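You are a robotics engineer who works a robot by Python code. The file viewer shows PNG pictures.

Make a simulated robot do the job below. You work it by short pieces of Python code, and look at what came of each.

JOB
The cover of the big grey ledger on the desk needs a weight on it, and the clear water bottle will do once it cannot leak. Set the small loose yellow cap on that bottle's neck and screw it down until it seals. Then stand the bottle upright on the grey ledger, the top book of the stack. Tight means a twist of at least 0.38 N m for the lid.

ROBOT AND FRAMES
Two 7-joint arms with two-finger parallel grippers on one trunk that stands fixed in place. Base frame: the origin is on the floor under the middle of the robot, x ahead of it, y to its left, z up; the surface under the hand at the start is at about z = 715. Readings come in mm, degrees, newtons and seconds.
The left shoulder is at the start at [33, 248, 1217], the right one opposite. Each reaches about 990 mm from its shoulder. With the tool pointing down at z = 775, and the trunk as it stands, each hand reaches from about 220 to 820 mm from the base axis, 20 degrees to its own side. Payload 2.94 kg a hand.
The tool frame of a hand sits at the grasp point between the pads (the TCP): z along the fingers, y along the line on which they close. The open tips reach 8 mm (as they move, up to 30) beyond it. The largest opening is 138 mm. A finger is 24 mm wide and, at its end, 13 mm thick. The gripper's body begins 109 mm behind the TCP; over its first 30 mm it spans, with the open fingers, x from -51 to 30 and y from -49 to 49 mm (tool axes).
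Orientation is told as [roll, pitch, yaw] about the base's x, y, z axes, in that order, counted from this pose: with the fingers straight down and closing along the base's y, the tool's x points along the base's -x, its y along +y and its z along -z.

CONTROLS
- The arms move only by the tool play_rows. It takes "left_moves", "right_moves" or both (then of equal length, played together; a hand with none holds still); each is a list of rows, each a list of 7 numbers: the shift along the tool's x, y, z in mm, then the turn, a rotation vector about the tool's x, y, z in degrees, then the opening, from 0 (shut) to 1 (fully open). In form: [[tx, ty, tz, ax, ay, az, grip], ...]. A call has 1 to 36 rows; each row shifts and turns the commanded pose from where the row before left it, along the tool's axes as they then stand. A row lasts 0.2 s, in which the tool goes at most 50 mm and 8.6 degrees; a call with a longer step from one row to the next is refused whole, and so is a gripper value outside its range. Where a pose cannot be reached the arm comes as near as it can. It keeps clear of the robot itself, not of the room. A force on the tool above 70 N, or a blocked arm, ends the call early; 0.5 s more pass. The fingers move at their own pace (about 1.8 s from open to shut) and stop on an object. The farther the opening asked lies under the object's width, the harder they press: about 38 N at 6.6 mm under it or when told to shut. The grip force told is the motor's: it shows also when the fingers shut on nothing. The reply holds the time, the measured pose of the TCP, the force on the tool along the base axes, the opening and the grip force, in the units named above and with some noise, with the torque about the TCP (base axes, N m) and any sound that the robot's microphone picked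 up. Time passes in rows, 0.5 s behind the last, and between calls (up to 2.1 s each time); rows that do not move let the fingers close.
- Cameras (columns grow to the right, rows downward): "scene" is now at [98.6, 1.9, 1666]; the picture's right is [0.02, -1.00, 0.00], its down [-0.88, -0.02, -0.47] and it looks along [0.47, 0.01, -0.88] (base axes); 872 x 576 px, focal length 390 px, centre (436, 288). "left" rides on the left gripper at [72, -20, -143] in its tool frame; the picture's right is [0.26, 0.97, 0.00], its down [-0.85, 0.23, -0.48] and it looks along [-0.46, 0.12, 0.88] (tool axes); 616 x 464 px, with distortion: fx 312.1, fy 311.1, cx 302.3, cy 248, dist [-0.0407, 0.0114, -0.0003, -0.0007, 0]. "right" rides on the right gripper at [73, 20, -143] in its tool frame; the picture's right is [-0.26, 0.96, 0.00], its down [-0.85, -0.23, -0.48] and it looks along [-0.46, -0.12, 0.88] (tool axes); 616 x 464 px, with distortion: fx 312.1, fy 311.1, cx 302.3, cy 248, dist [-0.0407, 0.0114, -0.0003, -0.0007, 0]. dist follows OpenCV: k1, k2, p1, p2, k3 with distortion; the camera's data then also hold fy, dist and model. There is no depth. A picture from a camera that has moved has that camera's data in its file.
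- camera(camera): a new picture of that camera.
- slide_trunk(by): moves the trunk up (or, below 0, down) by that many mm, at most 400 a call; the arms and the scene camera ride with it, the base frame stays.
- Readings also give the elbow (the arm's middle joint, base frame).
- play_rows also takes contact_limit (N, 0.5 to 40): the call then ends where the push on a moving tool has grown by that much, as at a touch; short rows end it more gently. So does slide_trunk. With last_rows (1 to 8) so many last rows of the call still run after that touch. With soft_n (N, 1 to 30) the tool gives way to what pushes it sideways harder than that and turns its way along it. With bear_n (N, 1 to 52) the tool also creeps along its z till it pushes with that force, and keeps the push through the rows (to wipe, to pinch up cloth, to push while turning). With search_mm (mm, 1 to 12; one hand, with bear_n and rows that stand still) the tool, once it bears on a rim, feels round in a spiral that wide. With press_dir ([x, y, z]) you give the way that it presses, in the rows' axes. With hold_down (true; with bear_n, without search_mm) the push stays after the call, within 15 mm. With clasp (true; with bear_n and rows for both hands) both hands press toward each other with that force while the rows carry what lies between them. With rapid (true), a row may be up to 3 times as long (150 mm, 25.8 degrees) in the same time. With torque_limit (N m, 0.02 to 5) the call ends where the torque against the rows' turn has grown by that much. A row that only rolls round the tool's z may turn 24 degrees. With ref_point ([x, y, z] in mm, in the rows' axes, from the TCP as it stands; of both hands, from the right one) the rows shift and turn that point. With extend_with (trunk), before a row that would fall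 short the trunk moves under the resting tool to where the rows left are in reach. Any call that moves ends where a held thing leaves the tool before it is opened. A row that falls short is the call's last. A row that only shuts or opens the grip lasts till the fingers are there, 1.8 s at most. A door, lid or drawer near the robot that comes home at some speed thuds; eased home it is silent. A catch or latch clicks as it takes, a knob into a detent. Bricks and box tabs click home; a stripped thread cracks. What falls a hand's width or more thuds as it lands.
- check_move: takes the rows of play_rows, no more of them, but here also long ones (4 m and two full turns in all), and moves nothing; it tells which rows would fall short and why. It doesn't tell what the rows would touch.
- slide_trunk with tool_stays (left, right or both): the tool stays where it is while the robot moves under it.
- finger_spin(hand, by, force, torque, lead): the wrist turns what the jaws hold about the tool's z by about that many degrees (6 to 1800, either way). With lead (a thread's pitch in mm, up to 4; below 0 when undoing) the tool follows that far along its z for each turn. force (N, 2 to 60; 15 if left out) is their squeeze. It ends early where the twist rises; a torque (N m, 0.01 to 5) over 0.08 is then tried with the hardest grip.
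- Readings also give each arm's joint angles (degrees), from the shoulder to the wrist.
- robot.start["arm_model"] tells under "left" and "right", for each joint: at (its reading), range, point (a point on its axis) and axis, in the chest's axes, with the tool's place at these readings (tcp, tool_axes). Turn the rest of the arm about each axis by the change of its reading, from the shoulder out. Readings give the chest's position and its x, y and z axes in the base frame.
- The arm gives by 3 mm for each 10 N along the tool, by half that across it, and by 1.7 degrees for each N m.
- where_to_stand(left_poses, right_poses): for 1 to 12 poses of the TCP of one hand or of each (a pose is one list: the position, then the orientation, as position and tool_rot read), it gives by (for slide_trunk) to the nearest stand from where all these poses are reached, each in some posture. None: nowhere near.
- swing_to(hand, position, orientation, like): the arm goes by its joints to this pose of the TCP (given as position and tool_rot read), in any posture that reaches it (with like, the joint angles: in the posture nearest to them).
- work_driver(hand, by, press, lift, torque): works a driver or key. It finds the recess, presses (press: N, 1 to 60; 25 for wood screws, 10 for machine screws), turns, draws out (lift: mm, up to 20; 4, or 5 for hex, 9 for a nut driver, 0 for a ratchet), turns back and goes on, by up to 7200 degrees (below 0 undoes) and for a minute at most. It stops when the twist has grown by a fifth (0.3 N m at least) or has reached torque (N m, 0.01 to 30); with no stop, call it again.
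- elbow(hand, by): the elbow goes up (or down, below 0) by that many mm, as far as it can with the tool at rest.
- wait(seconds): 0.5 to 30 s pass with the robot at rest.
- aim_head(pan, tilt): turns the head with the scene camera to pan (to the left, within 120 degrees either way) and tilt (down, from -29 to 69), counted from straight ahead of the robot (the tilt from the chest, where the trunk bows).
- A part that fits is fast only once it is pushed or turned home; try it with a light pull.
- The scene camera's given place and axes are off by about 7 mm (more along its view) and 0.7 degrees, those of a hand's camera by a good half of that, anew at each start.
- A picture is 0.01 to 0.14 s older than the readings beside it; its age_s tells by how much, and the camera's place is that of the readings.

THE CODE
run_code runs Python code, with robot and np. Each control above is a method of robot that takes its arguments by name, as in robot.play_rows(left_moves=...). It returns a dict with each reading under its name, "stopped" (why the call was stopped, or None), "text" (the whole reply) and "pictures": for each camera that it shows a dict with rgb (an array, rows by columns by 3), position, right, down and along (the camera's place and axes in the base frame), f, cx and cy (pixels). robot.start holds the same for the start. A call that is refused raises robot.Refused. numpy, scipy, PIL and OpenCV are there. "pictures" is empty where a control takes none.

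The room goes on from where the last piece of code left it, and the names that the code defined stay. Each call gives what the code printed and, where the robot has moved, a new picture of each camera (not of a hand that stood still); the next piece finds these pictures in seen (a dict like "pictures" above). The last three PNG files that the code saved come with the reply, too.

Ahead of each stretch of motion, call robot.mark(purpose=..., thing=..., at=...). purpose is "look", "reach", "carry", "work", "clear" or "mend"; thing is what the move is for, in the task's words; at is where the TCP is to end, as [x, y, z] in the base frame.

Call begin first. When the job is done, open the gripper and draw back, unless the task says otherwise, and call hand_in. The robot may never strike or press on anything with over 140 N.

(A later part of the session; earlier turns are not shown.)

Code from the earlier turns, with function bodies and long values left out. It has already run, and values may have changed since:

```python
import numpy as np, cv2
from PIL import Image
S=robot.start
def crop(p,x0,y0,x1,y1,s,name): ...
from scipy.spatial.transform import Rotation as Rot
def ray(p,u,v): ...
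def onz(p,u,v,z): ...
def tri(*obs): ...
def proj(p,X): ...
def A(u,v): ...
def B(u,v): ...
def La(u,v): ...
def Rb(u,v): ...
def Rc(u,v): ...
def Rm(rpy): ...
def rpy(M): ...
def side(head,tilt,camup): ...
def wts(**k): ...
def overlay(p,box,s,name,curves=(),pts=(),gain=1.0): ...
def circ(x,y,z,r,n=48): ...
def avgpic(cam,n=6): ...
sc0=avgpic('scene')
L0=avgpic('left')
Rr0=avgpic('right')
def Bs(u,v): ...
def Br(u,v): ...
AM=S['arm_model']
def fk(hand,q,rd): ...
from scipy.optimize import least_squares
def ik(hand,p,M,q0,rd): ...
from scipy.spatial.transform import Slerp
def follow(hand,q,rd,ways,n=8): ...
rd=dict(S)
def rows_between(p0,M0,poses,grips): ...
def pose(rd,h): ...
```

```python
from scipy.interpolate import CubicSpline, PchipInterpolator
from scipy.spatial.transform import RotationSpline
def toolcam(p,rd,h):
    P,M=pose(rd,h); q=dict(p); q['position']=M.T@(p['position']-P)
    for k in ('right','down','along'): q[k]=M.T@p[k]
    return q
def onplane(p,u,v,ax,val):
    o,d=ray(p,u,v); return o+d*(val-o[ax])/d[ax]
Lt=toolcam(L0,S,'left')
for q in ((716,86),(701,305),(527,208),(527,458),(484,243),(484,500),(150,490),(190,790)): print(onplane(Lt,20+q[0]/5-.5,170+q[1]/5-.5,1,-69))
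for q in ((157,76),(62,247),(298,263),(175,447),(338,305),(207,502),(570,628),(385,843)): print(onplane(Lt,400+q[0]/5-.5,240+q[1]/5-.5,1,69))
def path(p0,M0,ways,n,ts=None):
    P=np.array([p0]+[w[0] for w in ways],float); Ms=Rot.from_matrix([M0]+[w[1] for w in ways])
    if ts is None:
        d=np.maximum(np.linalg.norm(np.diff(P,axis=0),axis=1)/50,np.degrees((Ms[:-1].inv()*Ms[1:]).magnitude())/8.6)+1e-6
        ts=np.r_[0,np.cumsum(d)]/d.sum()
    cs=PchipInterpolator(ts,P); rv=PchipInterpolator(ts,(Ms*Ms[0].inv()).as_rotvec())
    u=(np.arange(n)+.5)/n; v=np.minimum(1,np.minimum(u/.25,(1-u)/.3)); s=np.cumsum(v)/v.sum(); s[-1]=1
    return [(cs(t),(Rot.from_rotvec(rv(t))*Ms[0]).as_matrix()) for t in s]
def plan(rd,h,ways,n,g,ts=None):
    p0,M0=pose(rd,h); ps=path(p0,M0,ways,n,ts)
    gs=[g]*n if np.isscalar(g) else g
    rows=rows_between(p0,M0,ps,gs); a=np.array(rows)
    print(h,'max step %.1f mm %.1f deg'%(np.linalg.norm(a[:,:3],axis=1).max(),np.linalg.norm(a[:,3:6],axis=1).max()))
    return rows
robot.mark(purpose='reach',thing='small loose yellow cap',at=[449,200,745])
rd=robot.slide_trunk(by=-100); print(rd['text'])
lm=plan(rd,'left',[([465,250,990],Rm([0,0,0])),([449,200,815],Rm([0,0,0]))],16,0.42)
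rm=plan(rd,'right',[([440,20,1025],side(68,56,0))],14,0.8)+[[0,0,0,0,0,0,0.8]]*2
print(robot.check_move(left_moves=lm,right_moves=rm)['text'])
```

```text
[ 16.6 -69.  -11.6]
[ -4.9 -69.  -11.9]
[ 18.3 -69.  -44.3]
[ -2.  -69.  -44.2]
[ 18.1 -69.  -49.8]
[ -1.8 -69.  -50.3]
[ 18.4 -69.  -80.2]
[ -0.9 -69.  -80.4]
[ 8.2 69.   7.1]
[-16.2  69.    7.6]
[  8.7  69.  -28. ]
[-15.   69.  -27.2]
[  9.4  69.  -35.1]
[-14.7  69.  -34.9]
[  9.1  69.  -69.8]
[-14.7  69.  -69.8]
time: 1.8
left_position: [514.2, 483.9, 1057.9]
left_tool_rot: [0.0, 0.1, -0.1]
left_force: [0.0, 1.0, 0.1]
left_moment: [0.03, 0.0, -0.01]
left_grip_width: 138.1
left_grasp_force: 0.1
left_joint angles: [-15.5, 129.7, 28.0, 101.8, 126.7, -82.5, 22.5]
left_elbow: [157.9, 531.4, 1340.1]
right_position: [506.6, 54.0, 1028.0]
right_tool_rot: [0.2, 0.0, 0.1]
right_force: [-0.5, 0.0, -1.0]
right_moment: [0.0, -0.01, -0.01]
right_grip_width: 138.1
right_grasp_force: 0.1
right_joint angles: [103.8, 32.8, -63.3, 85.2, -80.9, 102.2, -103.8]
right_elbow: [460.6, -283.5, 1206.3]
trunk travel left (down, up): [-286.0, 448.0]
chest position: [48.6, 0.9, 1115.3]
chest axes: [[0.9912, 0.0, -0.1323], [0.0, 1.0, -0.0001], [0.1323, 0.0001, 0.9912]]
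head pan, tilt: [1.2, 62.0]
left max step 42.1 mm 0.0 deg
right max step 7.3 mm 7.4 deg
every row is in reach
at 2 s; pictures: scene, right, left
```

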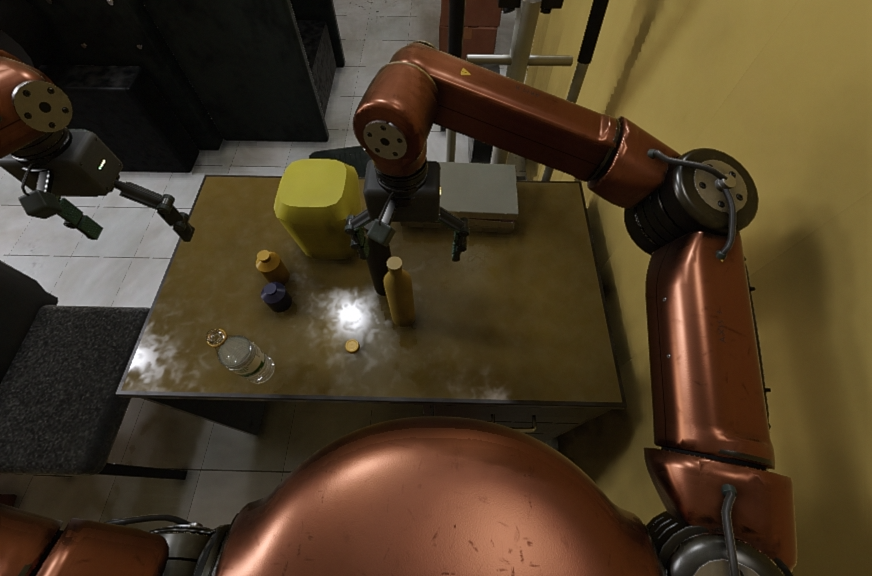

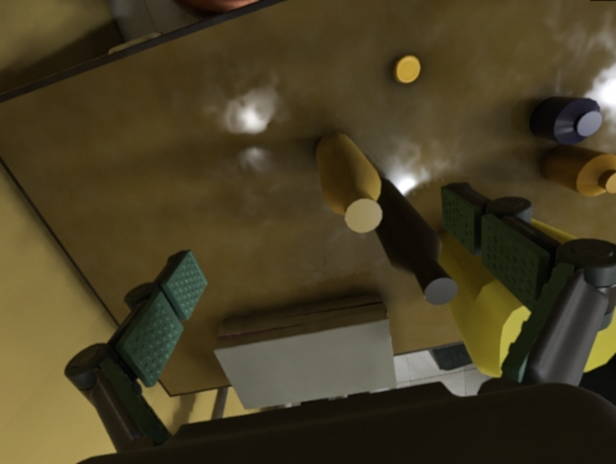

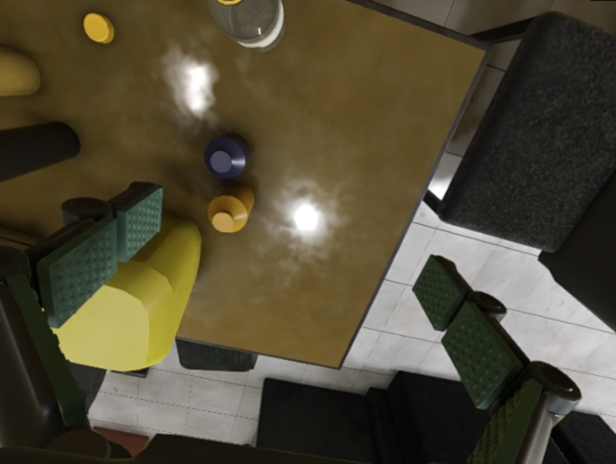

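```python
rd1=rd; sc1=avgpic('scene'); L1=avgpic('left'); R1=avgpic('right')
robot.mark(purpose='reach',thing='small loose yellow cap',at=[449,200,815])
rd=robot.play_rows(left_moves=lm,right_moves=rm); print(rd['text'])
rd2=rd; sc2=avgpic('scene'); L2=avgpic('left'); R2=avgpic('right')
overlay(L2,(160,60,440,330),4,'a.png',[circ(449,200,728,15.5),circ(449,200,715,15.5)],gain=1.3)
```

```text
time: 4.4
left_position: [465.6, 251.0, 987.3]
left_tool_rot: [0.6, 0.1, 0.0]
left_force: [-0.8, -0.5, 0.3]
left_moment: [0.03, -0.03, 0.0]
left_grip_width: 58.1
left_grasp_force: 0.1
left_joint angles: [-31.2, 140.0, 53.3, 127.1, 124.3, -68.1, 59.6]
left_elbow: [227.9, 480.8, 1355.3]
right_position: [461.3, 33.0, 1025.6]
right_tool_rot: [4.6, -23.3, 44.8]
right_force: [0.2, -0.1, -0.6]
right_moment: [0.04, -0.01, 0.01]
right_grip_width: 109.8
right_grasp_force: 0.0
right_joint angles: [94.9, 48.1, -54.9, 115.0, -89.1, 84.3, -137.1]
right_elbow: [429.9, -387.1, 1180.1]
left joints allow a turn about the tool's z of: [240.0, -110.0]
right joints allow a turn about the tool's z of: [310.0, -30.0]
the right forearm leant on something, up to 21 N
trunk travel left (down, up): [-286.0, 448.0]
chest position: [48.3, 0.7, 1115.5]
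chest axes: [[0.9911, -0.0002, -0.1328], [0.0001, 1.0, -0.0008], [0.1328, 0.0007, 0.9911]]
head pan, tilt: [1.2, 62.0]
stops so far: 1
stopped in row 11 (right hand): the arm was blocked (forearm on something outside); the commanded pose is now the measured one
at 4 s; pictures: scene, right, left, a.png
```

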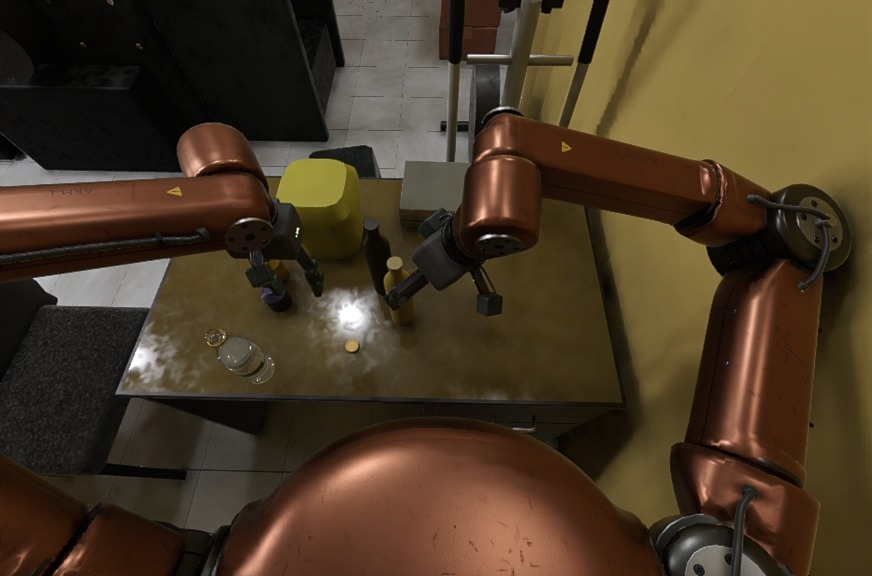

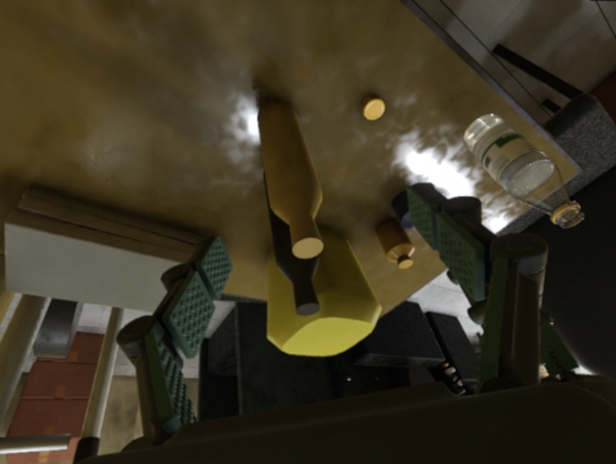

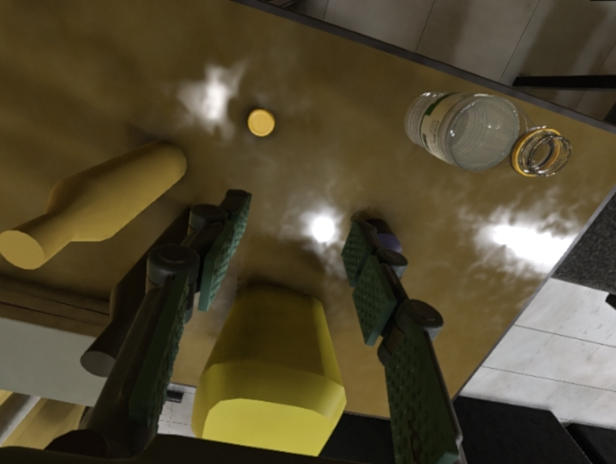

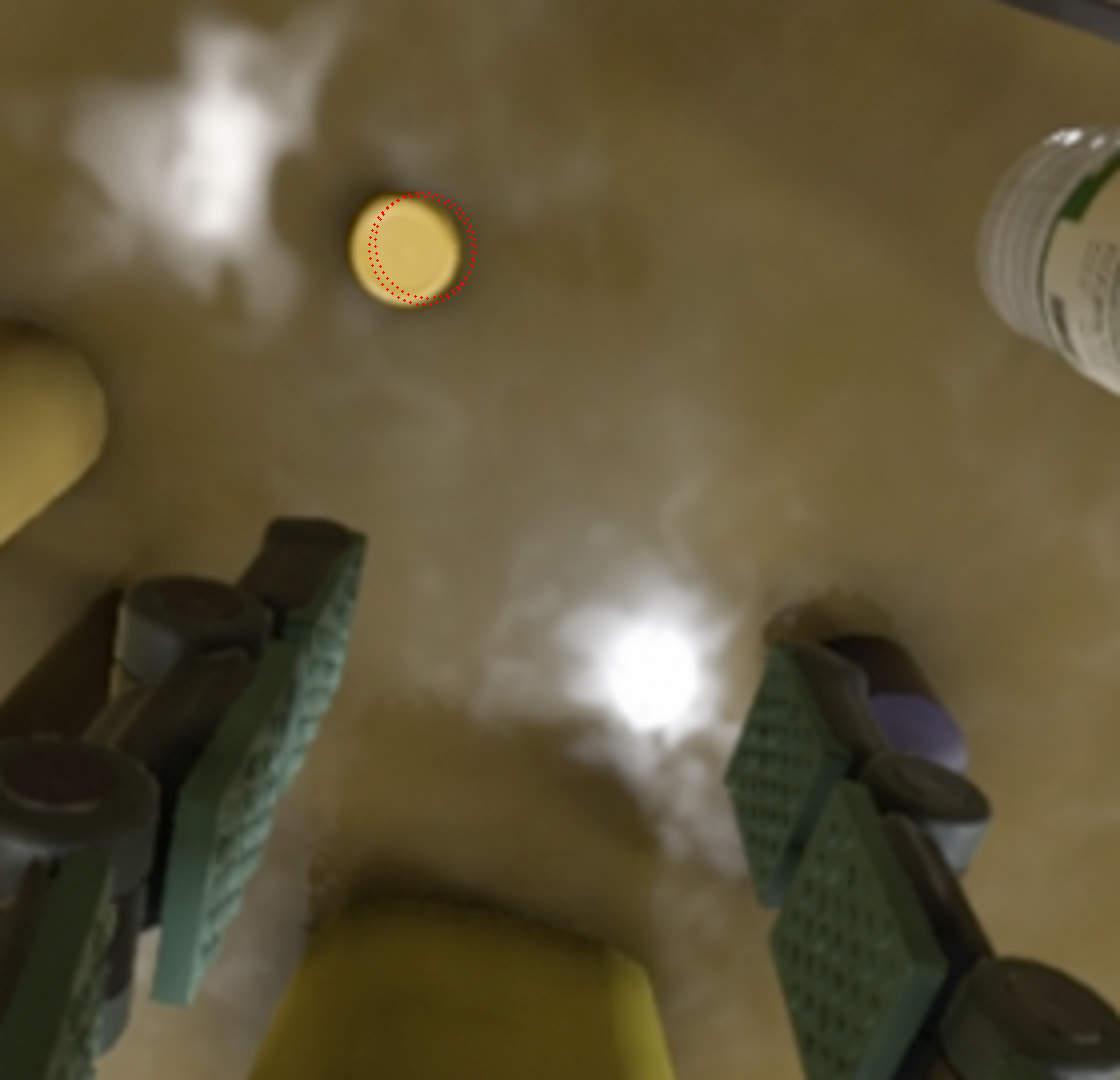

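```python
print('model vs real')
follow('right',np.array(rd1['right_joint angles']),rd1,[pose(rd2,'right')]); print(rd2['right_joint angles'],rd2['right_elbow'])
follow('left',np.array(rd1['left_joint angles']),rd1,[pose(rd2,'left')]); print(rd2['left_joint angles'],rd2['left_elbow'])
print(fk('right',rd2['right_joint angles'],rd2)[2]); print(fk('left',rd2['left_joint angles'],rd2)[2])
ln=lambda a,b,n=60: np.linspace(a,b,n)
overlay(sc2,(430,0,730,520),2,'a.png',[ln([250,-450,0],[3500,-450,0])],gain=2)
print('left on'); 
ql=follow('left',np.array(rd2['left_joint angles']),rd2,[([449,198,815],Rm([0,0,0])),([449,198,740],Rm([0,0,0]))]); print(fk('left',ql,rd2)[2])
follow('left',ql,rd2,[([440,240,990],Rm([0,0,0])),([391,396,1010],Rm([0,0,0])),([391,396,950],Rm([0,0,0]))])
```

```text
model vs real
   [ 461.3   33.  1025.6] q [  93.5   47.1  -53.1  114.8  -89.8   85.9 -137.2] err 0.0 elbow [ 436.3 -387.5 1173.4] wrist [ 403.9  -53.  1260.9]
[94.9, 48.1, -54.9, 115.0, -89.1, 84.3, -137.1] [429.9, -387.1, 1180.1]
   [465.6 251.  987.3] q [-20.  147.   39.5 127.3 131.7 -60.2  53.5] err 0.0 elbow [ 209.9  443.  1400.2] wrist [ 466.1  248.3 1244.2]
[-31.2, 140.0, 53.3, 127.1, 124.3, -68.1, 59.6] [227.9, 480.8, 1355.3]
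[[  67.7 -174.6 1113.1]
 [  92.2 -241.5 1132.7]
 [ 190.7 -294.3 1144.7]
 [ 433.6 -390.3 1183. ]
 [ 465.1 -285.2 1217.5]
 [ 402.9  -53.4 1261.1]
 [ 415.4  -35.  1210.7]]
[[  67.8  175.3 1113. ]
 [  57.   248.2 1117.4]
 [  98.5  323.1 1190.2]
 [ 222.9  482.  1360.2]
 [ 300.9  401.4 1334.6]
 [ 467.9  247.6 1245.2]
 [ 467.8  248.1 1190.2]]
left on
   [449. 198. 815.] q [-66.  147.   64.2 133.8  91.  -56.2  82.8] err 2.8 elbow [ 314.5  475.  1263. ] wrist [ 447.6  200.9 1073.1]
   [449. 198. 740.] q [-66.  147.   50.7 135.2  78.1 -43.4  86.7] err 40.4 elbow [ 313.4  479.5 1257.2] wrist [ 430.5  237.3 1019.5]
[[  67.8  175.3 1113. ]
 [  49.7  245.3 1127.8]
 [ 121.9  319.1 1172.1]
 [ 313.4  479.5 1257.2]
 [ 350.9  405.  1177.9]
 [ 430.5  237.3 1019.5]
 [ 432.   233.9  964.7]]
   [440. 240. 990.] q [-40.7 134.3  67.1 132.1 120.4 -73.7  66.6] err 0.0 elbow [ 221.1  511.5 1328.8] wrist [ 440.   240.  1246.9]
   [ 391.  396. 1010.] q [-37.4 107.   66.2 134.4 116.6 -92.4  50.3] err 0.0 elbow [  98.6  601.3 1238.5] wrist [ 391.   396.  1266.9]
   [391. 396. 950.] q [-42.3 107.1  60.  138.1 108.5 -83.8  50.8] err 0.0 elbow [  99.   602.6 1234.3] wrist [ 391.   396.  1206.9]
at 4 s; pictures: a.png
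```

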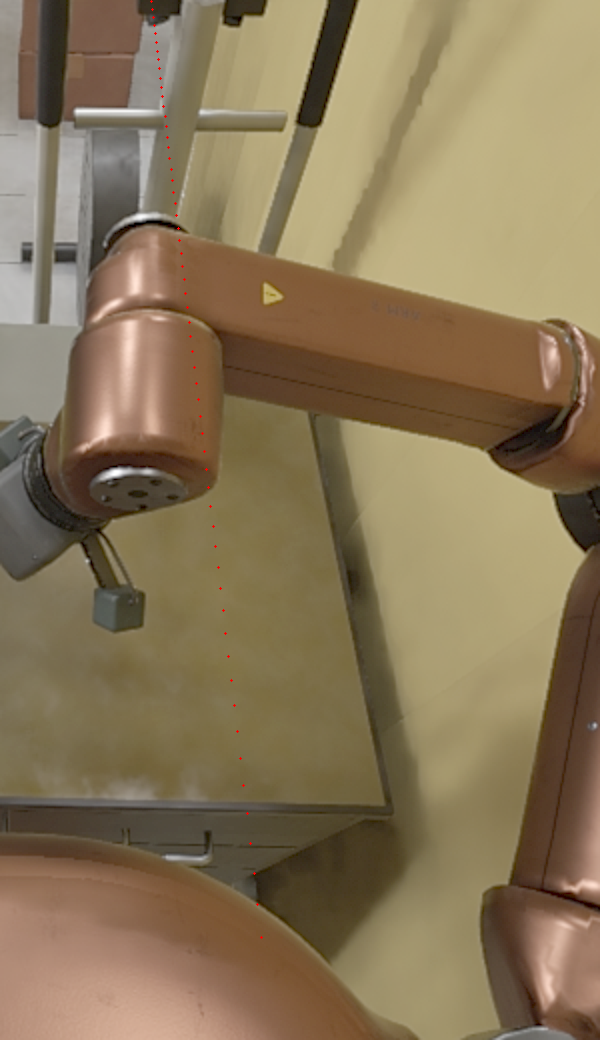

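```python
def ik_q(hand,p,M,q0,rd,j,val):
    def f(q):
        a,b,_=fk(hand,q,rd); return np.r_[a-p,300*Rot.from_matrix(b@M.T).as_rotvec(),3*(q[j]-val),0.003*(q-q0)]
    r=least_squares(f,q0); return r.x,np.linalg.norm(r.fun[:7])
for p in ([465,251,987],[449,198,738],[391,396,950]):
    print(p); q=np.array(rd2['left_joint angles'])
    for v in (-60,-45,-30,-15,0,20,40,60,80,100):
        q,e=ik_q('left',np.array(p),Rm([0,0,0]),q,rd2,0,v); print('  ',q,'%.1f'%e,fk('left',q,rd2)[2][3])
for z in (815,780,750,735):
    print(z,robot.check_move(left_moves=plan(rd2,'left',[([449,198,850],Rm([0,0,0])),([449,198,z],Rm([0,0,0]))],10,0.42))['text'])
```

```text
[465, 251, 987]
   [-60.  133.   85.3 127.8 114.3 -80.7  66.3] 0.0 [ 240.5  527.2 1286.6]
   [-45.  134.9  68.9 127.8 118.6 -74.7  63.5] 0.0 [ 231.   511.3 1320.6]
   [-30.  139.7  51.9 127.7 124.6 -67.1  59.1] 0.0 [ 219.2  483.2 1361.6]
   [-15.  152.1  32.5 126.9 137.8 -55.2  48. ] 0.0 [ 201.6  413.8 1421.8]
   [ -5.3 179.7  12.4 122.8 175.7 -43.8  13.5] 19.1 [ 178.3  245.7 1471.7]
   [  1.1 175.2  12.7 129.2 169.6 -41.9  19.8] 68.9 [ 141.5  273.9 1480.5]
   [ 10.6 160.3  12.  138.7 152.  -43.1  35.2] 116.9 [  93.7  369.2 1468. ]
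   [  60.    63.5  -18.8  134.9  104.9 -120.    81.8] 0.0 [ 327.7  529.5 1064.1]
   [ 80.   80.9 -47.3 135.6 109.3 -97.8  75.7] 0.0 [ 288.5  558.  1186.8]
   [100.   85.6 -71.6 136.1 111.3 -87.4  72.5] 0.0 [ 270.4  552.2 1248. ]
[449, 198, 738]
   [-60.  161.1  42.5 130.3  82.  -35.9  91.6] 0.0 [ 357.8  399.6 1277.6]
   [-45.  180.4  21.9 131.2  85.3 -10.4  97.8] 0.0 [ 361.   270.5 1335.3]
   [-35.5 217.5   1.3 133.   97.   29.4 101.6] 19.5 [ 312.1   44.6 1302.9]
   [-30.9 222.8   1.6 135.9  98.5  32.5 103.7] 57.4 [ 283.9   12.3 1301.7]
   [-24.4 234.    2.3 139.4 101.5  39.7 107.9] 94.0 [ 234.   -43.1 1275.5]
   [ 21.2 354.2  12.5 127.7 168.  138.1 166.2] 4.3 [183.9 207.3 755.9]
   [ 40.  314.4  47.  135.  123.2 112.8 123.8] 0.0 [191.4 -21.1 877.2]
   [ 60.  307.5  71.5 136.1 118.6 102.4 118.1] 0.0 [206.2 -58.9 935.8]
   [ 80.  305.8  95.2 136.5 116.8  94.9 114.7] 0.0 [219.6 -77.  979.7]
   [100.  307.5 118.9 136.4 115.6  87.2 111.5] 0.0 [ 235.2  -88.2 1025.2]
[391, 396, 950]
   [-60.  107.5  76.4 137.7 107.7 -82.9  50.5] 0.0 [  98.2  600.5 1240.3]
   [-45.  107.1  62.5 138.  108.4 -83.6  50.7] 0.0 [  98.9  602.2 1235.3]
   [-30.  106.4  48.7 138.6 108.9 -84.7  51.1] 0.0 [  99.9  604.5 1228.5]
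   [-15.  104.8  35.1 139.3 109.  -86.7  51.7] 0.0 [ 102.   608.2 1216.8]
   [ -0.  100.6  22.7 140.1 108.2 -91.4  53.2] 0.0 [ 107.4  614.9 1188.8]
   [  20.    73.8   17.2  141.5  103.3 -120.2   60.2] 0.0 [ 160.9  604.2 1026.6]
   [  40.    28.4   36.8  140.4  132.6 -176.    98.7] 0.0 [303.6 412.  860.6]
   [  44.2   29.5   39.2  131.4  176.8 -182.   141.7] 52.3 [324.1 413.8 880.9]
   [  48.2   31.3   36.8  127.1  192.4 -181.7  159. ] 106.4 [343.  416.6 903.9]
   [ 100.   -13.5   88.8  122.6  266.7 -108.   270.3] 0.0 [ 423.3   67.6 1098.6]
left max step 26.6 mm 0.2 deg
815 left hand would fall short: row 10 (row 10: joint 1, 2 at its end (1 is at the shoulder); short by 5.0 mm and 0.0 degrees; another posture of the arm reaches the last pose; with extend_with the robot looks for a place from which the rows are in reach)
left max step 31.4 mm 0.2 deg
780 left hand would fall short: row 8, 9 (row 8: joint 1, 2 at its end (1 is at the shoulder); short by 22.0 mm and 0.0 degrees; another posture of the arm reaches the last pose; with extend_with the robot looks for a place from which the rows are in reach)
left max step 35.5 mm 0.2 deg
750 left hand would fall short: row 7, 8, 9 (row 7: joint 1, 2 at its end (1 is at the shoulder); short by 22.0 mm and 0.0 degrees; another posture of the arm reaches the last pose; with extend_with the robot looks for a place from which the rows are in reach)
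left max step 37.6 mm 0.2 deg
735 left hand would fall short: row 7, 8, 9 (row 7: joint 1, 2 at its end (1 is at the shoulder); short by 33.0 mm and 0.0 degrees; another posture of the arm reaches the last pose; with extend_with the robot looks for a place from which the rows are in reach)
at 4 s; pictures: scene
```

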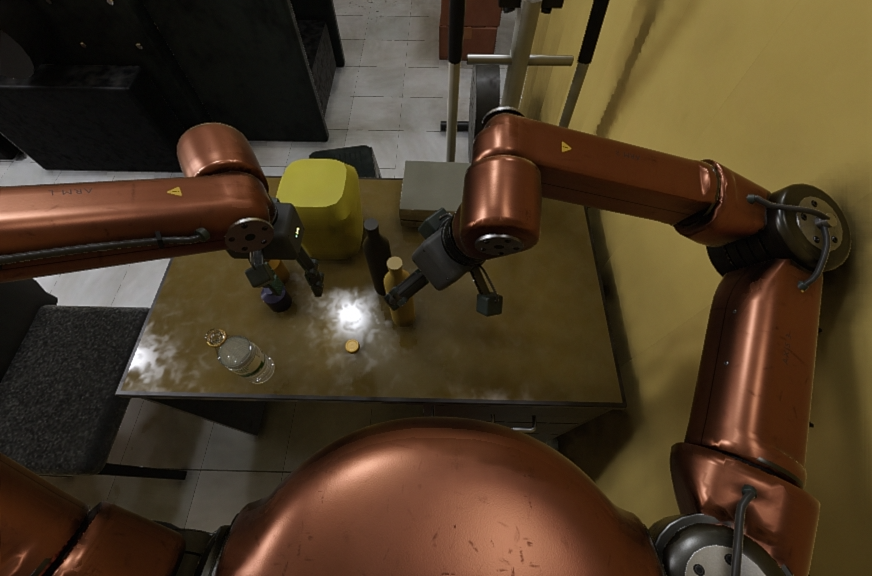

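```python
q0=np.array(rd2['left_joint angles'])
for p in ([449,198,738],[391,396,950]):
    print(p); q=np.array([80,70,-50,135,105,-90,75.])
    for v in (30,45,60,80,100,120):
        q,e=ik_q('left',np.array(p),Rm([0,0,0]),q,rd2,0,v); print('  ',q,'%.1f'%e,fk('left',q,rd2)[2][3])
for p in ([449,198,830],[449,198,900],[455,210,980]):
  for v in (60,80):
    q1,e=ik_q('left',np.array(p),Rm([0,0,0]),np.array([80,70,-50,135,105,-90,75.]),rd2,0,v)
    print(p,q1,e)
    for t in np.linspace(0,1,9):
        a,b,pts=fk('left',q0+(q1-q0)*t,rd2); print('    ',a,rpy(b),pts[3],pts[5])
```

```text
[449, 198, 738]
   [  30.    38.7  -32.9  134.1   52.7 -118.8   67.3] 0.0 [245.  450.9 845. ]
   [ 45.   57.4 -52.4 135.8  64.4 -97.6  79.3] 0.0 [292.5 518.9 962.6]
   [ 60.   65.1 -70.4 136.6  68.1 -83.9  84.5] 0.0 [ 321.6  529.7 1043.4]
   [ 80.   68.1 -94.  137.   70.  -69.3  89.3] 0.0 [ 350.   516.3 1127.4]
   [ 100.    65.  -117.8  136.7   70.6  -54.3   94.4] 0.0 [ 374.7  479.  1205.1]
   [ 120.    52.9 -143.4  135.9   68.3  -33.   103.6] 0.0 [ 398.8  393.5 1291.3]
[391, 396, 950]
   [  30.    49.2   23.2  142.1  102.8 -147.9   67.5] 0.0 [233.9 523.1 910.3]
   [  46.7   16.4   25.6  139.4   35.6 -180.8   18.8] 6.2 [344.3 324.5 857.4]
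   [  60.     0.8   45.2  143.6   76.5 -207.9   58.9] 0.0 [388.6 213.4 897.9]
   [  80.   -11.7   65.5  144.3   78.6 -232.8   65.6] 0.0 [415.2 108.9 992.8]
   [ 100.   -15.6   85.6  144.6   77.9 -252.5   69.3] 0.0 [ 416.4   55.4 1096.4]
   [ 120.   -12.9  105.4  144.3   75.9 -271.5   73. ] 0.0 [ 400.    37.2 1208.4]
[449, 198, 830] [ 60.   65.7 -52.5 140.8  81.8 -96.   84.9] 0.00012100765609671639
     [467.5 250.  988.3] [0.5 0.1 0.1] [ 222.9  482.  1360.2] [ 467.9  247.6 1245.2]
     [ 469.   333.  1001.2] [ 2.  -3.9 10.1] [ 171.7  524.7 1344.5] [ 453.5  321.3 1257.4]
     [458.5 390.9 992.7] [ 0.8 -5.3 18.2] [ 134.5  562.7 1308.1] [ 437.2  380.1 1248.5]
     [447.5 418.2 964.9] [-1.4 -4.3 23.5] [ 117.1  592.7 1256.9] [ 427.4  416.3 1221. ]
     [442.9 413.5 926.4] [-3.5 -1.9 25.2] [ 122.7  611.3 1198.6] [ 428.6  424.2 1182.7]
     [445.1 380.3 887.9] [-4.9  0.7 23.2] [ 151.1  615.8 1142. ] [ 439.2  401.7 1143.8]
     [449.9 326.3 857.4] [-5.1  2.2 17.8] [ 198.4  604.3 1095.5] [ 452.5  351.2 1113.1]
     [452.3 261.9 838.4] [-3.7  2.1  9.8] [ 258.2  576.2 1065.3] [ 458.6  279.7 1094.6]
     [449. 198. 830.] [-0.  0. -0.] [ 322.1  532.3 1055.3] [ 449.   198.  1086.9]
[449, 198, 830] [ 80.   72.6 -76.3 141.4  84.4 -80.2  86.6] 0.00017884564221367293
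     [467.5 250.  988.3] [0.5 0.1 0.1] [ 222.9  482.  1360.2] [ 467.9  247.6 1245.2]
     [ 472.7  332.9 1002.4] [ 1.3 -4.7 11. ] [ 168.9  520.9 1350.5] [ 453.   322.9 1258.4]
     [465.7 388.7 994.5] [-1.  -6.6 19.8] [ 130.6  557.1 1318.6] [ 436.3  382.9 1249.7]
     [458.8 410.7 966.4] [-4.5 -5.6 25.3] [ 114.9  586.6 1271.8] [ 427.5  418.2 1221.3]
     [457.9 398.2 927.9] [-7.5 -2.9 26.6] [ 124.8  605.6 1220.3] [ 431.1  422.4 1182.3]
     [461.2 357.1 890.7] [-9.3 -0.1 23.9] [ 158.8  610.7 1174.5] [ 443.9  394.6 1144.2]
     [462.7 299.7 861.6] [-9.   1.5 17.8] [ 211.   600.  1143.7] [ 457.   340.  1115.3]
     [458.2 241.7 842.1] [-6.1  1.5  9.5] [ 272.2  573.2 1134.4] [ 460.5  269.7 1097.5]
     [449. 198. 830.] [ 0.  0. -0.] [ 331.8  531.6 1148.9] [ 449.   198.  1086.9]
[449, 198, 900] [  60.    62.3  -37.   140.8   92.7 -107.8   86.9] 0.00025351991413155627
     [467.5 250.  988.3] [0.5 0.1 0.1] [ 222.9  482.  1360.2] [ 467.9  247.6 1245.2]
     [ 464.4  326.7 1009. ] [ 1.6 -3.4  9.9] [ 170.3  526.  1343.6] [ 450.6  317.  1265.4]
     [ 451.3  379.3 1008.4] [ 0.1 -4.5 17.9] [ 132.6  564.8 1305.5] [ 432.4  372.6 1264.5]
     [439.  403.7 989.2] [-2.3 -3.3 22.9] [ 115.8  594.9 1252.1] [ 421.5  407.5 1245.5]
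     [434.  399.2 960.1] [-4.6 -0.7 24.5] [ 123.3  612.8 1191.9] [ 422.5  416.4 1216.1]
     [436.5 369.  931. ] [-6.   1.8 22.4] [ 154.4  615.7 1134. ] [ 433.8  396.7 1186.4]
     [443.  319.8 909.6] [-6.   3.2 17.1] [ 204.9  601.5 1087.1] [ 448.5  349.5 1164.7]
     [448.3 259.9 899.4] [-4.2  2.6  9.4] [ 267.8  569.6 1057.8] [ 456.8  280.4 1155.4]
     [449. 198. 900.] [-0.  0. -0.] [ 334.   520.8 1049.9] [ 449.   198.  1156.9]
[449, 198, 900] [ 80.   73.8 -61.7 141.5  96.2 -88.9  85.7] 7.683039682417882e-05
     [467.5 250.  988.3] [0.5 0.1 0.1] [ 222.9  482.  1360.2] [ 467.9  247.6 1245.2]
     [ 468.7  324.4 1009.5] [ 1.2 -4.3 10.2] [ 169.   519.6 1351.9] [ 450.7  315.8 1265.7]
     [ 459.9  373.9 1010.3] [-1.2 -6.  18.4] [ 130.5  554.9 1321.8] [ 432.7  370.6 1265.7]
     [452.  393.7 992.6] [-4.7 -5.1 23.5] [ 114.1  584.1 1277.2] [ 422.8  404.1 1247.6]
     [450.3 383.4 965.2] [-7.9 -2.6 24.8] [ 123.   603.5 1227.8] [ 425.2  410.5 1219.5]
     [453.5 347.9 938.1] [-9.6  0.  22.3] [ 155.7  609.7 1183.7] [ 437.5  387.7 1191.4]
     [456.5 296.9 917.7] [-9.3  1.6 16.6] [ 206.6  600.6 1154.1] [ 451.5  338.8 1171.1]
     [454.9 242.9 905.5] [-6.3  1.6  8.8] [ 266.9  575.5 1145.4] [ 457.7  271.8 1160.8]
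     [449. 198. 900.] [-0.  0. -0.] [ 326.1  535.3 1160.1] [ 449.   198.  1156.9]
[455, 210, 980] [  60.    51.8  -16.8  136.8  103.7 -127.8   91. ] 0.000887783240058461
     [467.5 250.  988.3] [0.5 0.1 0.1] [ 222.9  482.  1360.2] [ 467.9  247.6 1245.2]
     [ 460.6  324.2 1021.4] [ 0.9 -3.1 10.5] [ 166.5  531.  1339.3] [ 447.6  317.6 1277.9]
     [ 443.4  375.4 1030.7] [-1.2 -3.7 18.8] [ 127.4  572.6 1293.9] [ 426.2  375.  1287. ]
     [ 428.3  400.  1020. ] [-4.  -1.8 24. ] [ 112.6  602.8 1231.9] [ 413.5  413.1 1276.1]
     [422.1 397.8 998.8] [-6.4  1.2 25.3] [ 125.4  617.5 1163.4] [ 414.7  426.  1254. ]
     [425.7 371.7 977.8] [-7.7  4.  22.8] [ 164.3  613.7 1099.5] [ 428.5  410.4 1231.8]
     [435.7 327.5 965.4] [-7.4  5.1 17.2] [ 223.6  589.4 1050. ] [ 447.6  365.9 1219.1]
     [447.  271.6 965.8] [-5.   3.9  9.3] [ 293.7  544.3 1022.2] [ 460.5  296.6 1221.1]
     [455. 210. 980.] [-0. -0. -0.] [ 363.5  480.1 1019.1] [ 455.   210.  1236.9]
[455, 210, 980] [ 80.   74.1 -46.  137.6 108.2 -99.6  83.7] 5.7795936316005135e-05
     [467.5 250.  988.3] [0.5 0.1 0.1] [ 222.9  482.  1360.2] [ 467.9  247.6 1245.2]
     [ 466.9  317.5 1019.3] [ 0.9 -4.1  9.7] [ 168.7  518.9 1352.9] [ 449.6  310.5 1275.5]
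     [ 457.1  362.8 1030.8] [-1.7 -5.7 17.5] [ 129.9  553.6 1323.9] [ 430.6  362.4 1286.3]
     [ 448.3  382.6 1024.6] [-5.3 -4.8 22.3] [ 113.1  582.5 1280.6] [ 419.4  396.5 1279.5]
     [ 445.8  376.4 1008.6] [-8.5 -2.4 23.5] [ 121.5  602.1 1232.5] [ 420.7  407.  1262.4]
     [449.1 348.  991.7] [-10.3   0.1  21. ] [ 153.6  609.  1189.8] [ 433.   391.  1244.5]
     [454.  304.5 980.3] [-9.9  1.6 15.6] [ 204.   600.7 1161.4] [ 449.1  348.9 1233.3]
     [456.3 255.3 976.6] [-6.6  1.6  8.2] [ 264.   576.4 1153.7] [ 459.2  285.7 1231.7]
     [455. 210. 980.] [-0. -0. -0.] [ 322.9  536.6 1169.3] [ 455.   210.  1236.9]
at 4 s; pictures: none, as the robot has not moved
```

```python
print(robot.camera(camera='scene')['text'])
def ik_e(hand,p,M,q0,rd,ez):
    q=q0.copy(); z0=fk(hand,q,rd)[2][3][2]
    for zz in np.linspace(z0,ez,6)[1:]:
        qq=q.copy()
        def f(x):
            a,b,pts=fk(hand,x,rd); return np.r_[a-p,300*Rot.from_matrix(b@M.T).as_rotvec(),pts[3][2]-zz,0.003*(x-qq)]
        q=least_squares(f,q).x
    return q
qr=np.array(rd2['right_joint angles']); p,M,_=fk('right',qr,rd2)
for dz in (100,0,-100,-160,-220):
    q=ik_e('right',p,M,qr,rd2,1183+dz); print('dz',dz,q,fk('right',q,rd2)[2][3])
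    t=28
    follow('right',q,rd2,[([385,190,1000],side(72,50,0)),([373,310,862],side(78,t,0)),([391,396,815],side(78,t,0)),([430,350,1120],side(70,t,0)),([640,150,1130],side(42,t,0)),([830,-10,1080],side(20,t,0)),([860,-37,888],side(15,t,0))],n=5)
q1,e=ik_q('left',np.array([455,210,980]),Rm([0,0,0]),np.array([80,70,-50,135,105,-90,75.]),rd2,0,90); print(q1)
follow('left',q1,rd2,[([449,198,738],Rm([0,0,0])),([440,240,990],Rm([0,0,0])),([391,396,1010],Rm([0,0,0])),([391,396,945],Rm([0,0,0]))])
```

```text
taken
dz 100 [ 112.8   55.4  -78.1  115.7  -79.1   65.8 -139.2] [ 399.4 -400.  1283. ]
   [ 385.  190. 1000.] q [ 112.3   37.   -76.4  118.1  -98.8   50.3 -137. ] err 0.0 elbow [ 443.6 -290.5 1260.2] wrist [ 333.9   32.9 1196.9]
   [373. 310. 862.] q [  85.7   18.6  -79.6  112.3 -150.5   40.3 -123.7] err 0.0 elbow [ 459.3 -228.3 1052.2] wrist [325.8  88.1 982.7]
   [391. 396. 815.] q [  86.     5.7  -82.7   92.6 -151.4   32.9 -125.4] err 0.0 elbow [ 442.1 -148.5 1031.1] wrist [343.8 174.1 935.7]
   [ 430.  350. 1120.] q [ 111.4   21.7  -64.1   99.6 -115.9   47.5 -131.7] err 0.0 elbow [ 452.1 -196.4 1235.4] wrist [ 352.3  136.8 1240.7]
   [ 640.  150. 1130.] q [ 105.3   44.2  -65.4  101.3 -118.6   53.5 -127.9] err 0.0 elbow [ 438.8 -347.9 1233.5] wrist [ 471.3   -1.8 1250.7]
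   [ 830.  -10. 1080.] q [  98.5   48.3  -69.4   82.2 -124.5   49.2 -130.3] err 0.0 elbow [ 434.1 -384.1 1196.9] wrist [ 616.8  -87.6 1200.7]
   [860. -37. 888.] q [  83.8   41.4  -72.4   77.7 -147.4   42.9 -115.7] err 0.0 elbow [ 442.7 -371.9 1092.1] wrist [ 640.8  -95.7 1008.7]
dz 0 [  94.9   48.1  -54.9  115.   -89.1   84.3 -137.1] [ 433.6 -390.3 1183. ]
   [ 385.  190. 1000.] q [  94.7   30.4  -58.4  118.1 -106.1   69.6 -142.5] err 0.0 elbow [ 465.3 -284.7 1145.7] wrist [ 333.9   32.9 1196.9]
   [373. 310. 862.] q [  73.5   17.2  -70.7  111.3 -145.4   44.7 -141.7] err 0.0 elbow [ 435.8 -244.   977.1] wrist [325.8  88.1 982.7]
   [391. 396. 815.] q [  74.6    5.   -74.2   91.6 -146.5   36.6 -144.4] err 0.0 elbow [ 421.4 -165.9  965.2] wrist [343.8 174.1 935.7]
   [ 430.  350. 1120.] q [  98.5   14.5  -50.5   99.9 -122.3   60.8 -141.9] err 0.0 elbow [ 462.7 -179.  1144.2] wrist [ 352.3  136.8 1240.7]
   [ 640.  150. 1130.] q [  91.3   36.8  -46.6  101.6 -125.3   66.5 -138.2] err 0.0 elbow [ 456.6 -332.7 1142.6] wrist [ 471.3   -1.8 1250.7]
   [ 830.  -10. 1080.] q [  85.5   42.7  -47.9   82.9 -132.9   59.5 -141. ] err 0.0 elbow [ 442.1 -378.1 1118.3] wrist [ 616.8  -87.6 1200.7]
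   [860. -37. 888.] q [  71.8   37.4  -52.5   78.1 -151.1   48.2 -131.4] err 0.0 elbow [ 427.2 -373.2 1020.2] wrist [ 640.8  -95.7 1008.7]
dz -100 [  81.5   35.6  -36.   114.6  -99.6  103.5 -138.7] [ 449.5 -347.9 1083. ]
   [ 385.  190. 1000.] q [  80.8   20.4  -44.3  118.2 -114.    86.8 -149.6] err 0.0 elbow [ 457.2 -253.3 1042.6] wrist [ 333.9   32.9 1196.9]
   [373. 310. 862.] q [  60.5   13.4  -61.3  110.7 -142.9   51.  -158.8] err 0.0 elbow [ 392.5 -245.3  901. ] wrist [325.8  88.1 982.7]
   [391. 396. 815.] q [  62.4    2.3  -65.    91.1 -144.4   42.  -162.4] err 0.0 elbow [ 381.8 -171.7  898.7] wrist [343.8 174.1 935.7]
   [ 430.  350. 1120.] q [  87.5    5.1  -38.8  100.4 -130.2   72.8 -152.3] err 0.0 elbow [ 448.7 -146.3 1061.4] wrist [ 352.3  136.8 1240.7]
   [ 640.  150. 1130.] q [  80.6   25.9  -30.6  102.3 -133.9   78.5 -149.5] err 0.0 elbow [ 457.3 -292.4 1058.1] wrist [ 471.3   -1.8 1250.7]
   [ 830.  -10. 1080.] q [  75.6   33.2  -28.8   83.9 -142.6   68.6 -152.7] err 0.0 elbow [ 442.6 -347.2 1044.3] wrist [ 616.8  -87.6 1200.7]
   [860. -37. 888.] q [  61.6   29.5  -33.8   78.7 -156.5   53.  -147.1] err 0.0 elbow [ 406.1 -350.   950.8] wrist [ 640.8  -95.7 1008.7]
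dz -160 [  74.9   25.4  -25.3  114.7 -108.1  116.4 -142.3] [ 447.3 -302.6 1023. ]
   [ 385.  190. 1000.] q [  73.5   13.   -37.   118.4 -119.8   96.8 -155.2] err 0.0 elbow [ 439.1 -223.7  986.6] wrist [ 333.9   32.9 1196.9]
   [373. 310. 862.] q [  52.4    9.7  -55.6  110.5 -142.7   55.5 -169. ] err 0.0 elbow [ 356.  -237.1  857.9] wrist [325.8  88.1 982.7]
   [391. 396. 815.] q [  55.3   -0.3  -59.7   91.  -144.5   45.5 -172. ] err 0.0 elbow [ 351.2 -168.3  864.4] wrist [343.8 174.1 935.7]
   [ 430.  350. 1120.] q [  82.1   -0.8  -33.1  100.8 -135.1   78.8 -158.4] err 0.0 elbow [ 431.5 -123.3 1021.8] wrist [ 352.3  136.8 1240.7]
   [ 640.  150. 1130.] q [  76.1   19.   -23.   102.9 -139.4   84.3 -156.2] err 0.0 elbow [ 450.3 -261.6 1018.2] wrist [ 471.4   -1.8 1250.7]
   [ 830.  -10. 1080.] q [  71.8   27.   -19.4   84.7 -148.5   72.8 -159.5] err 0.0 elbow [ 439.4 -320.9 1009.3] wrist [ 616.8  -87.6 1200.7]
   [860. -37. 888.] q [  57.3   23.8  -24.2   79.2 -160.    55.2 -155.7] err 0.0 elbow [ 393.  -327.3  917.7] wrist [ 640.8  -95.7 1008.7]
dz -220 [  68.9   11.2  -13.1  115.6 -122.2  132.1 -151.4] [ 429.1 -231.3  963. ]
   [ 385.  190. 1000.] q [  72.2   11.4  -35.6  118.5 -121.1   98.7 -156.4] err 0.0 elbow [ 434.4 -217.   976.4] wrist [ 333.9   32.9 1196.9]
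   [373. 310. 862.] q [  50.8    8.9  -54.5  110.4 -142.8   56.4 -171. ] err 0.0 elbow [ 348.  -234.6  849.9] wrist [325.8  88.1 982.7]
   [391. 396. 815.] q [  55.3   -0.3  -59.7   91.  -144.5   45.5 -172. ] err 0.0 elbow [ 351.2 -168.3  864.4] wrist [343.8 174.1 935.7]
   [ 430.  350. 1120.] q [  82.1   -0.8  -33.1  100.8 -135.1   78.8 -158.4] err 0.0 elbow [ 431.5 -123.3 1021.8] wrist [ 352.3  136.8 1240.7]
   [ 640.  150. 1130.] q [  76.1   19.   -23.   102.9 -139.4   84.3 -156.2] err 0.0 elbow [ 450.3 -261.6 1018.2] wrist [ 471.4   -1.8 1250.7]
   [ 830.  -10. 1080.] q [  71.8   27.   -19.4   84.7 -148.5   72.8 -159.5] err 0.0 elbow [ 439.4 -320.9 1009.3] wrist [ 616.8  -87.6 1200.7]
   [860. -37. 888.] q [  57.3   23.8  -24.2   79.2 -160.    55.2 -155.7] err 0.0 elbow [ 393.  -327.3  917.7] wrist [ 640.8  -95.7 1008.7]
[ 90.   78.  -58.3 137.8 109.5 -92.6  81.7]
   [449. 198. 738.] q [ 65.8  66.6 -77.2 136.8  68.9 -79.4  86. ] err 0.0 elbow [ 330.6  528.2 1069.4] wrist [449.  198.  994.9]
   [440. 240. 990.] q [ 89.6  84.3 -56.7 140.  112.5 -92.2  78. ] err 0.0 elbow [ 275.7  557.7 1221.2] wrist [ 440.   240.  1246.9]
   [ 391.  396. 1010.] q [ 84.6 113.8 -57.  140.2 118.2 -89.   49.1] err 0.0 elbow [  93.8  596.  1258.2] wrist [ 391.   396.  1266.9]
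   [391. 396. 945.] q [ 72.6 113.5 -57.4 144.  109.  -79.4  50.1] err 0.1 elbow [  98.6  596.8 1255.1] wrist [ 391.1  396.  1201.9]
at 4 s; pictures: none, as the robot has not moved
```

```python
robot.mark(purpose='mend',thing='right elbow away from the wall',at=[461,33,1026])
rd=robot.elbow(hand='right',by=-80); print(rd['stopped'],rd['right_elbow'],rd['right_joint angles'],rd['right_position'])
if rd['stopped'] is None:
    robot.mark(purpose='reach',thing='small loose yellow cap',at=[453,212,975])
    q1,e=ik_q('left',np.array([453,212,975]),Rm([0,0,0]),np.array([80,70,-50,135,105,-90,75.]),rd2,0,78)
    rd=robot.swing_to(hand='left',position=[453,212,975],orientation=[0,0,0],like=[float(x) for x in q1]); print(rd['text'])
    rd3=rd; sc3=avgpic('scene'); L3=avgpic('left'); R3=avgpic('right')
    I0=Rm([0,0,0])
    print(robot.check_move(left_moves=rows_between(*pose(rd,'left'),[([449,198,850],I0),([449,198,735],I0),([440,240,990],I0),([391,396,1010],I0),([391,396,950],I0),([385,392,930],I0)],[.42]*6))['text'])
```

```text
None [447.9, -363.1, 1106.1] [84.6, 39.2, -40.4, 114.5, -96.6, 98.5, -137.9] [461.6, 32.7, 1025.9]
time: 10.2
left_position: [453.4, 211.7, 973.9]
left_tool_rot: [0.1, 0.1, 0.2]
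left_force: [0.8, 0.4, -0.2]
left_moment: [0.02, 0.0, -0.01]
left_grip_width: 58.1
left_grasp_force: 0.1
left_joint angles: [77.9, 73.9, -44.4, 138.2, 107.4, -100.2, 84.1]
left_elbow: [321.3, 533.8, 1160.2]
right_position: [461.1, 33.8, 1027.1]
right_tool_rot: [4.6, -23.3, 44.7]
right_force: [0.0, 0.6, 0.8]
right_moment: [-0.02, 0.02, 0.0]
right_grip_width: 109.8
right_grasp_force: 0.0
right_joint angles: [84.6, 39.2, -40.6, 114.5, -96.7, 98.4, -137.9]
right_elbow: [449.3, -360.8, 1109.1]
trunk travel left (down, up): [-286.0, 448.0]
chest position: [47.4, 0.2, 1116.3]
chest axes: [[0.9911, 0.0, -0.1332], [0.0, 1.0, 0.0], [0.1332, 0.0, 0.9911]]
head pan, tilt: [1.2, 62.0]
stops so far: 1
every row is in reach
at 10 s; pictures: scene, left
```

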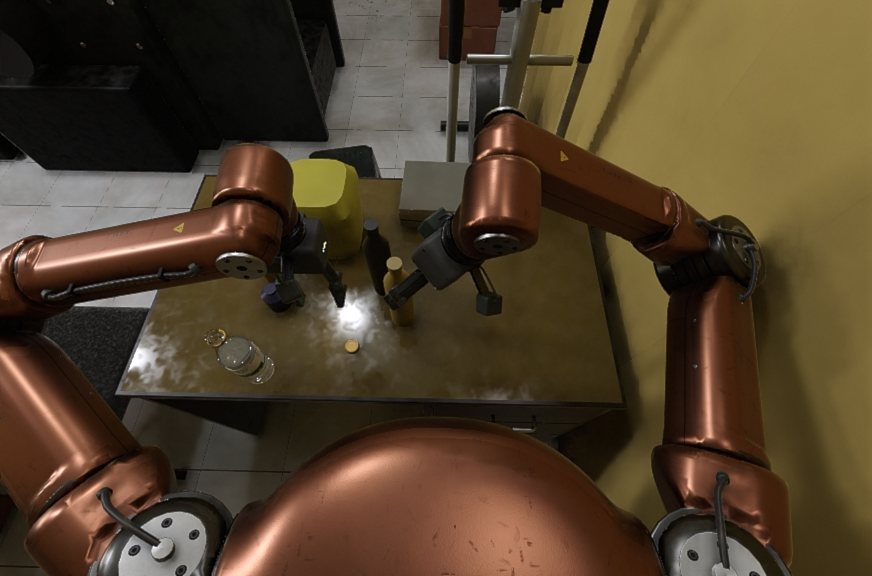

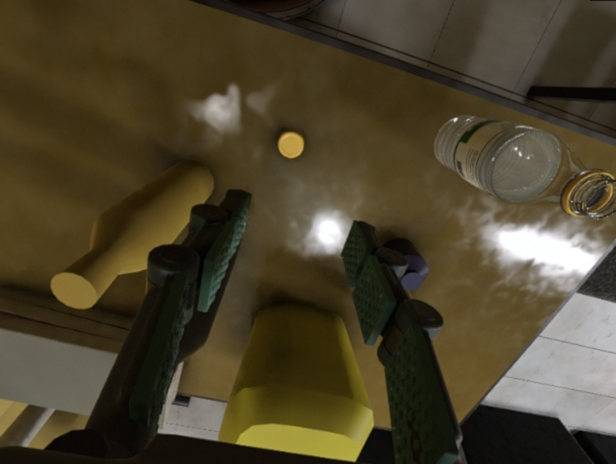

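```python
robot.mark(purpose='reach',thing='small loose yellow cap',at=[450,200,790])
rd=robot.play_rows(left_moves=plan(rd,'left',[([450,200,790],I0)],7,0.35)); print(rd['text'])
rd4=rd; sc4=avgpic('scene'); L4=avgpic('left'); R4=avgpic('right')
overlay(L4,(200,110,400,290),6,'a.png',[],gain=1.5)
overlay(R4,(290,60,470,220),6,'b.png',[],gain=1.5)
```

```text
left max step 36.2 mm 0.0 deg
time: 12.1
left_position: [450.3, 199.9, 789.3]
left_tool_rot: [0.0, -0.1, -0.2]
left_force: [0.2, 0.2, -0.2]
left_moment: [0.02, 0.0, 0.01]
left_grip_width: 48.0
left_grasp_force: 0.1
left_joint angles: [59.2, 66.0, -59.7, 139.5, 75.4, -91.0, 83.8]
left_elbow: [320.0, 532.2, 1048.6]
right_position: [461.1, 33.9, 1027.2]
right_tool_rot: [4.6, -23.3, 44.7]
right_force: [-0.3, 0.8, -1.2]
right_moment: [-0.01, 0.02, -0.01]
right_grip_width: 109.8
right_grasp_force: 0.1
right_joint angles: [84.6, 39.2, -40.6, 114.5, -96.7, 98.4, -137.9]
right_elbow: [449.3, -360.8, 1109.1]
left joints allow a turn about the tool's z of: [260.0, -90.0]
trunk travel left (down, up): [-286.0, 448.0]
chest position: [47.3, 0.4, 1116.3]
chest axes: [[0.9911, 0.0, -0.1332], [0.0, 1.0, -0.0002], [0.1332, 0.0002, 0.9911]]
head pan, tilt: [1.2, 62.0]
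stops so far: 1
at 12 s; pictures: scene, left, a.png, b.png
```

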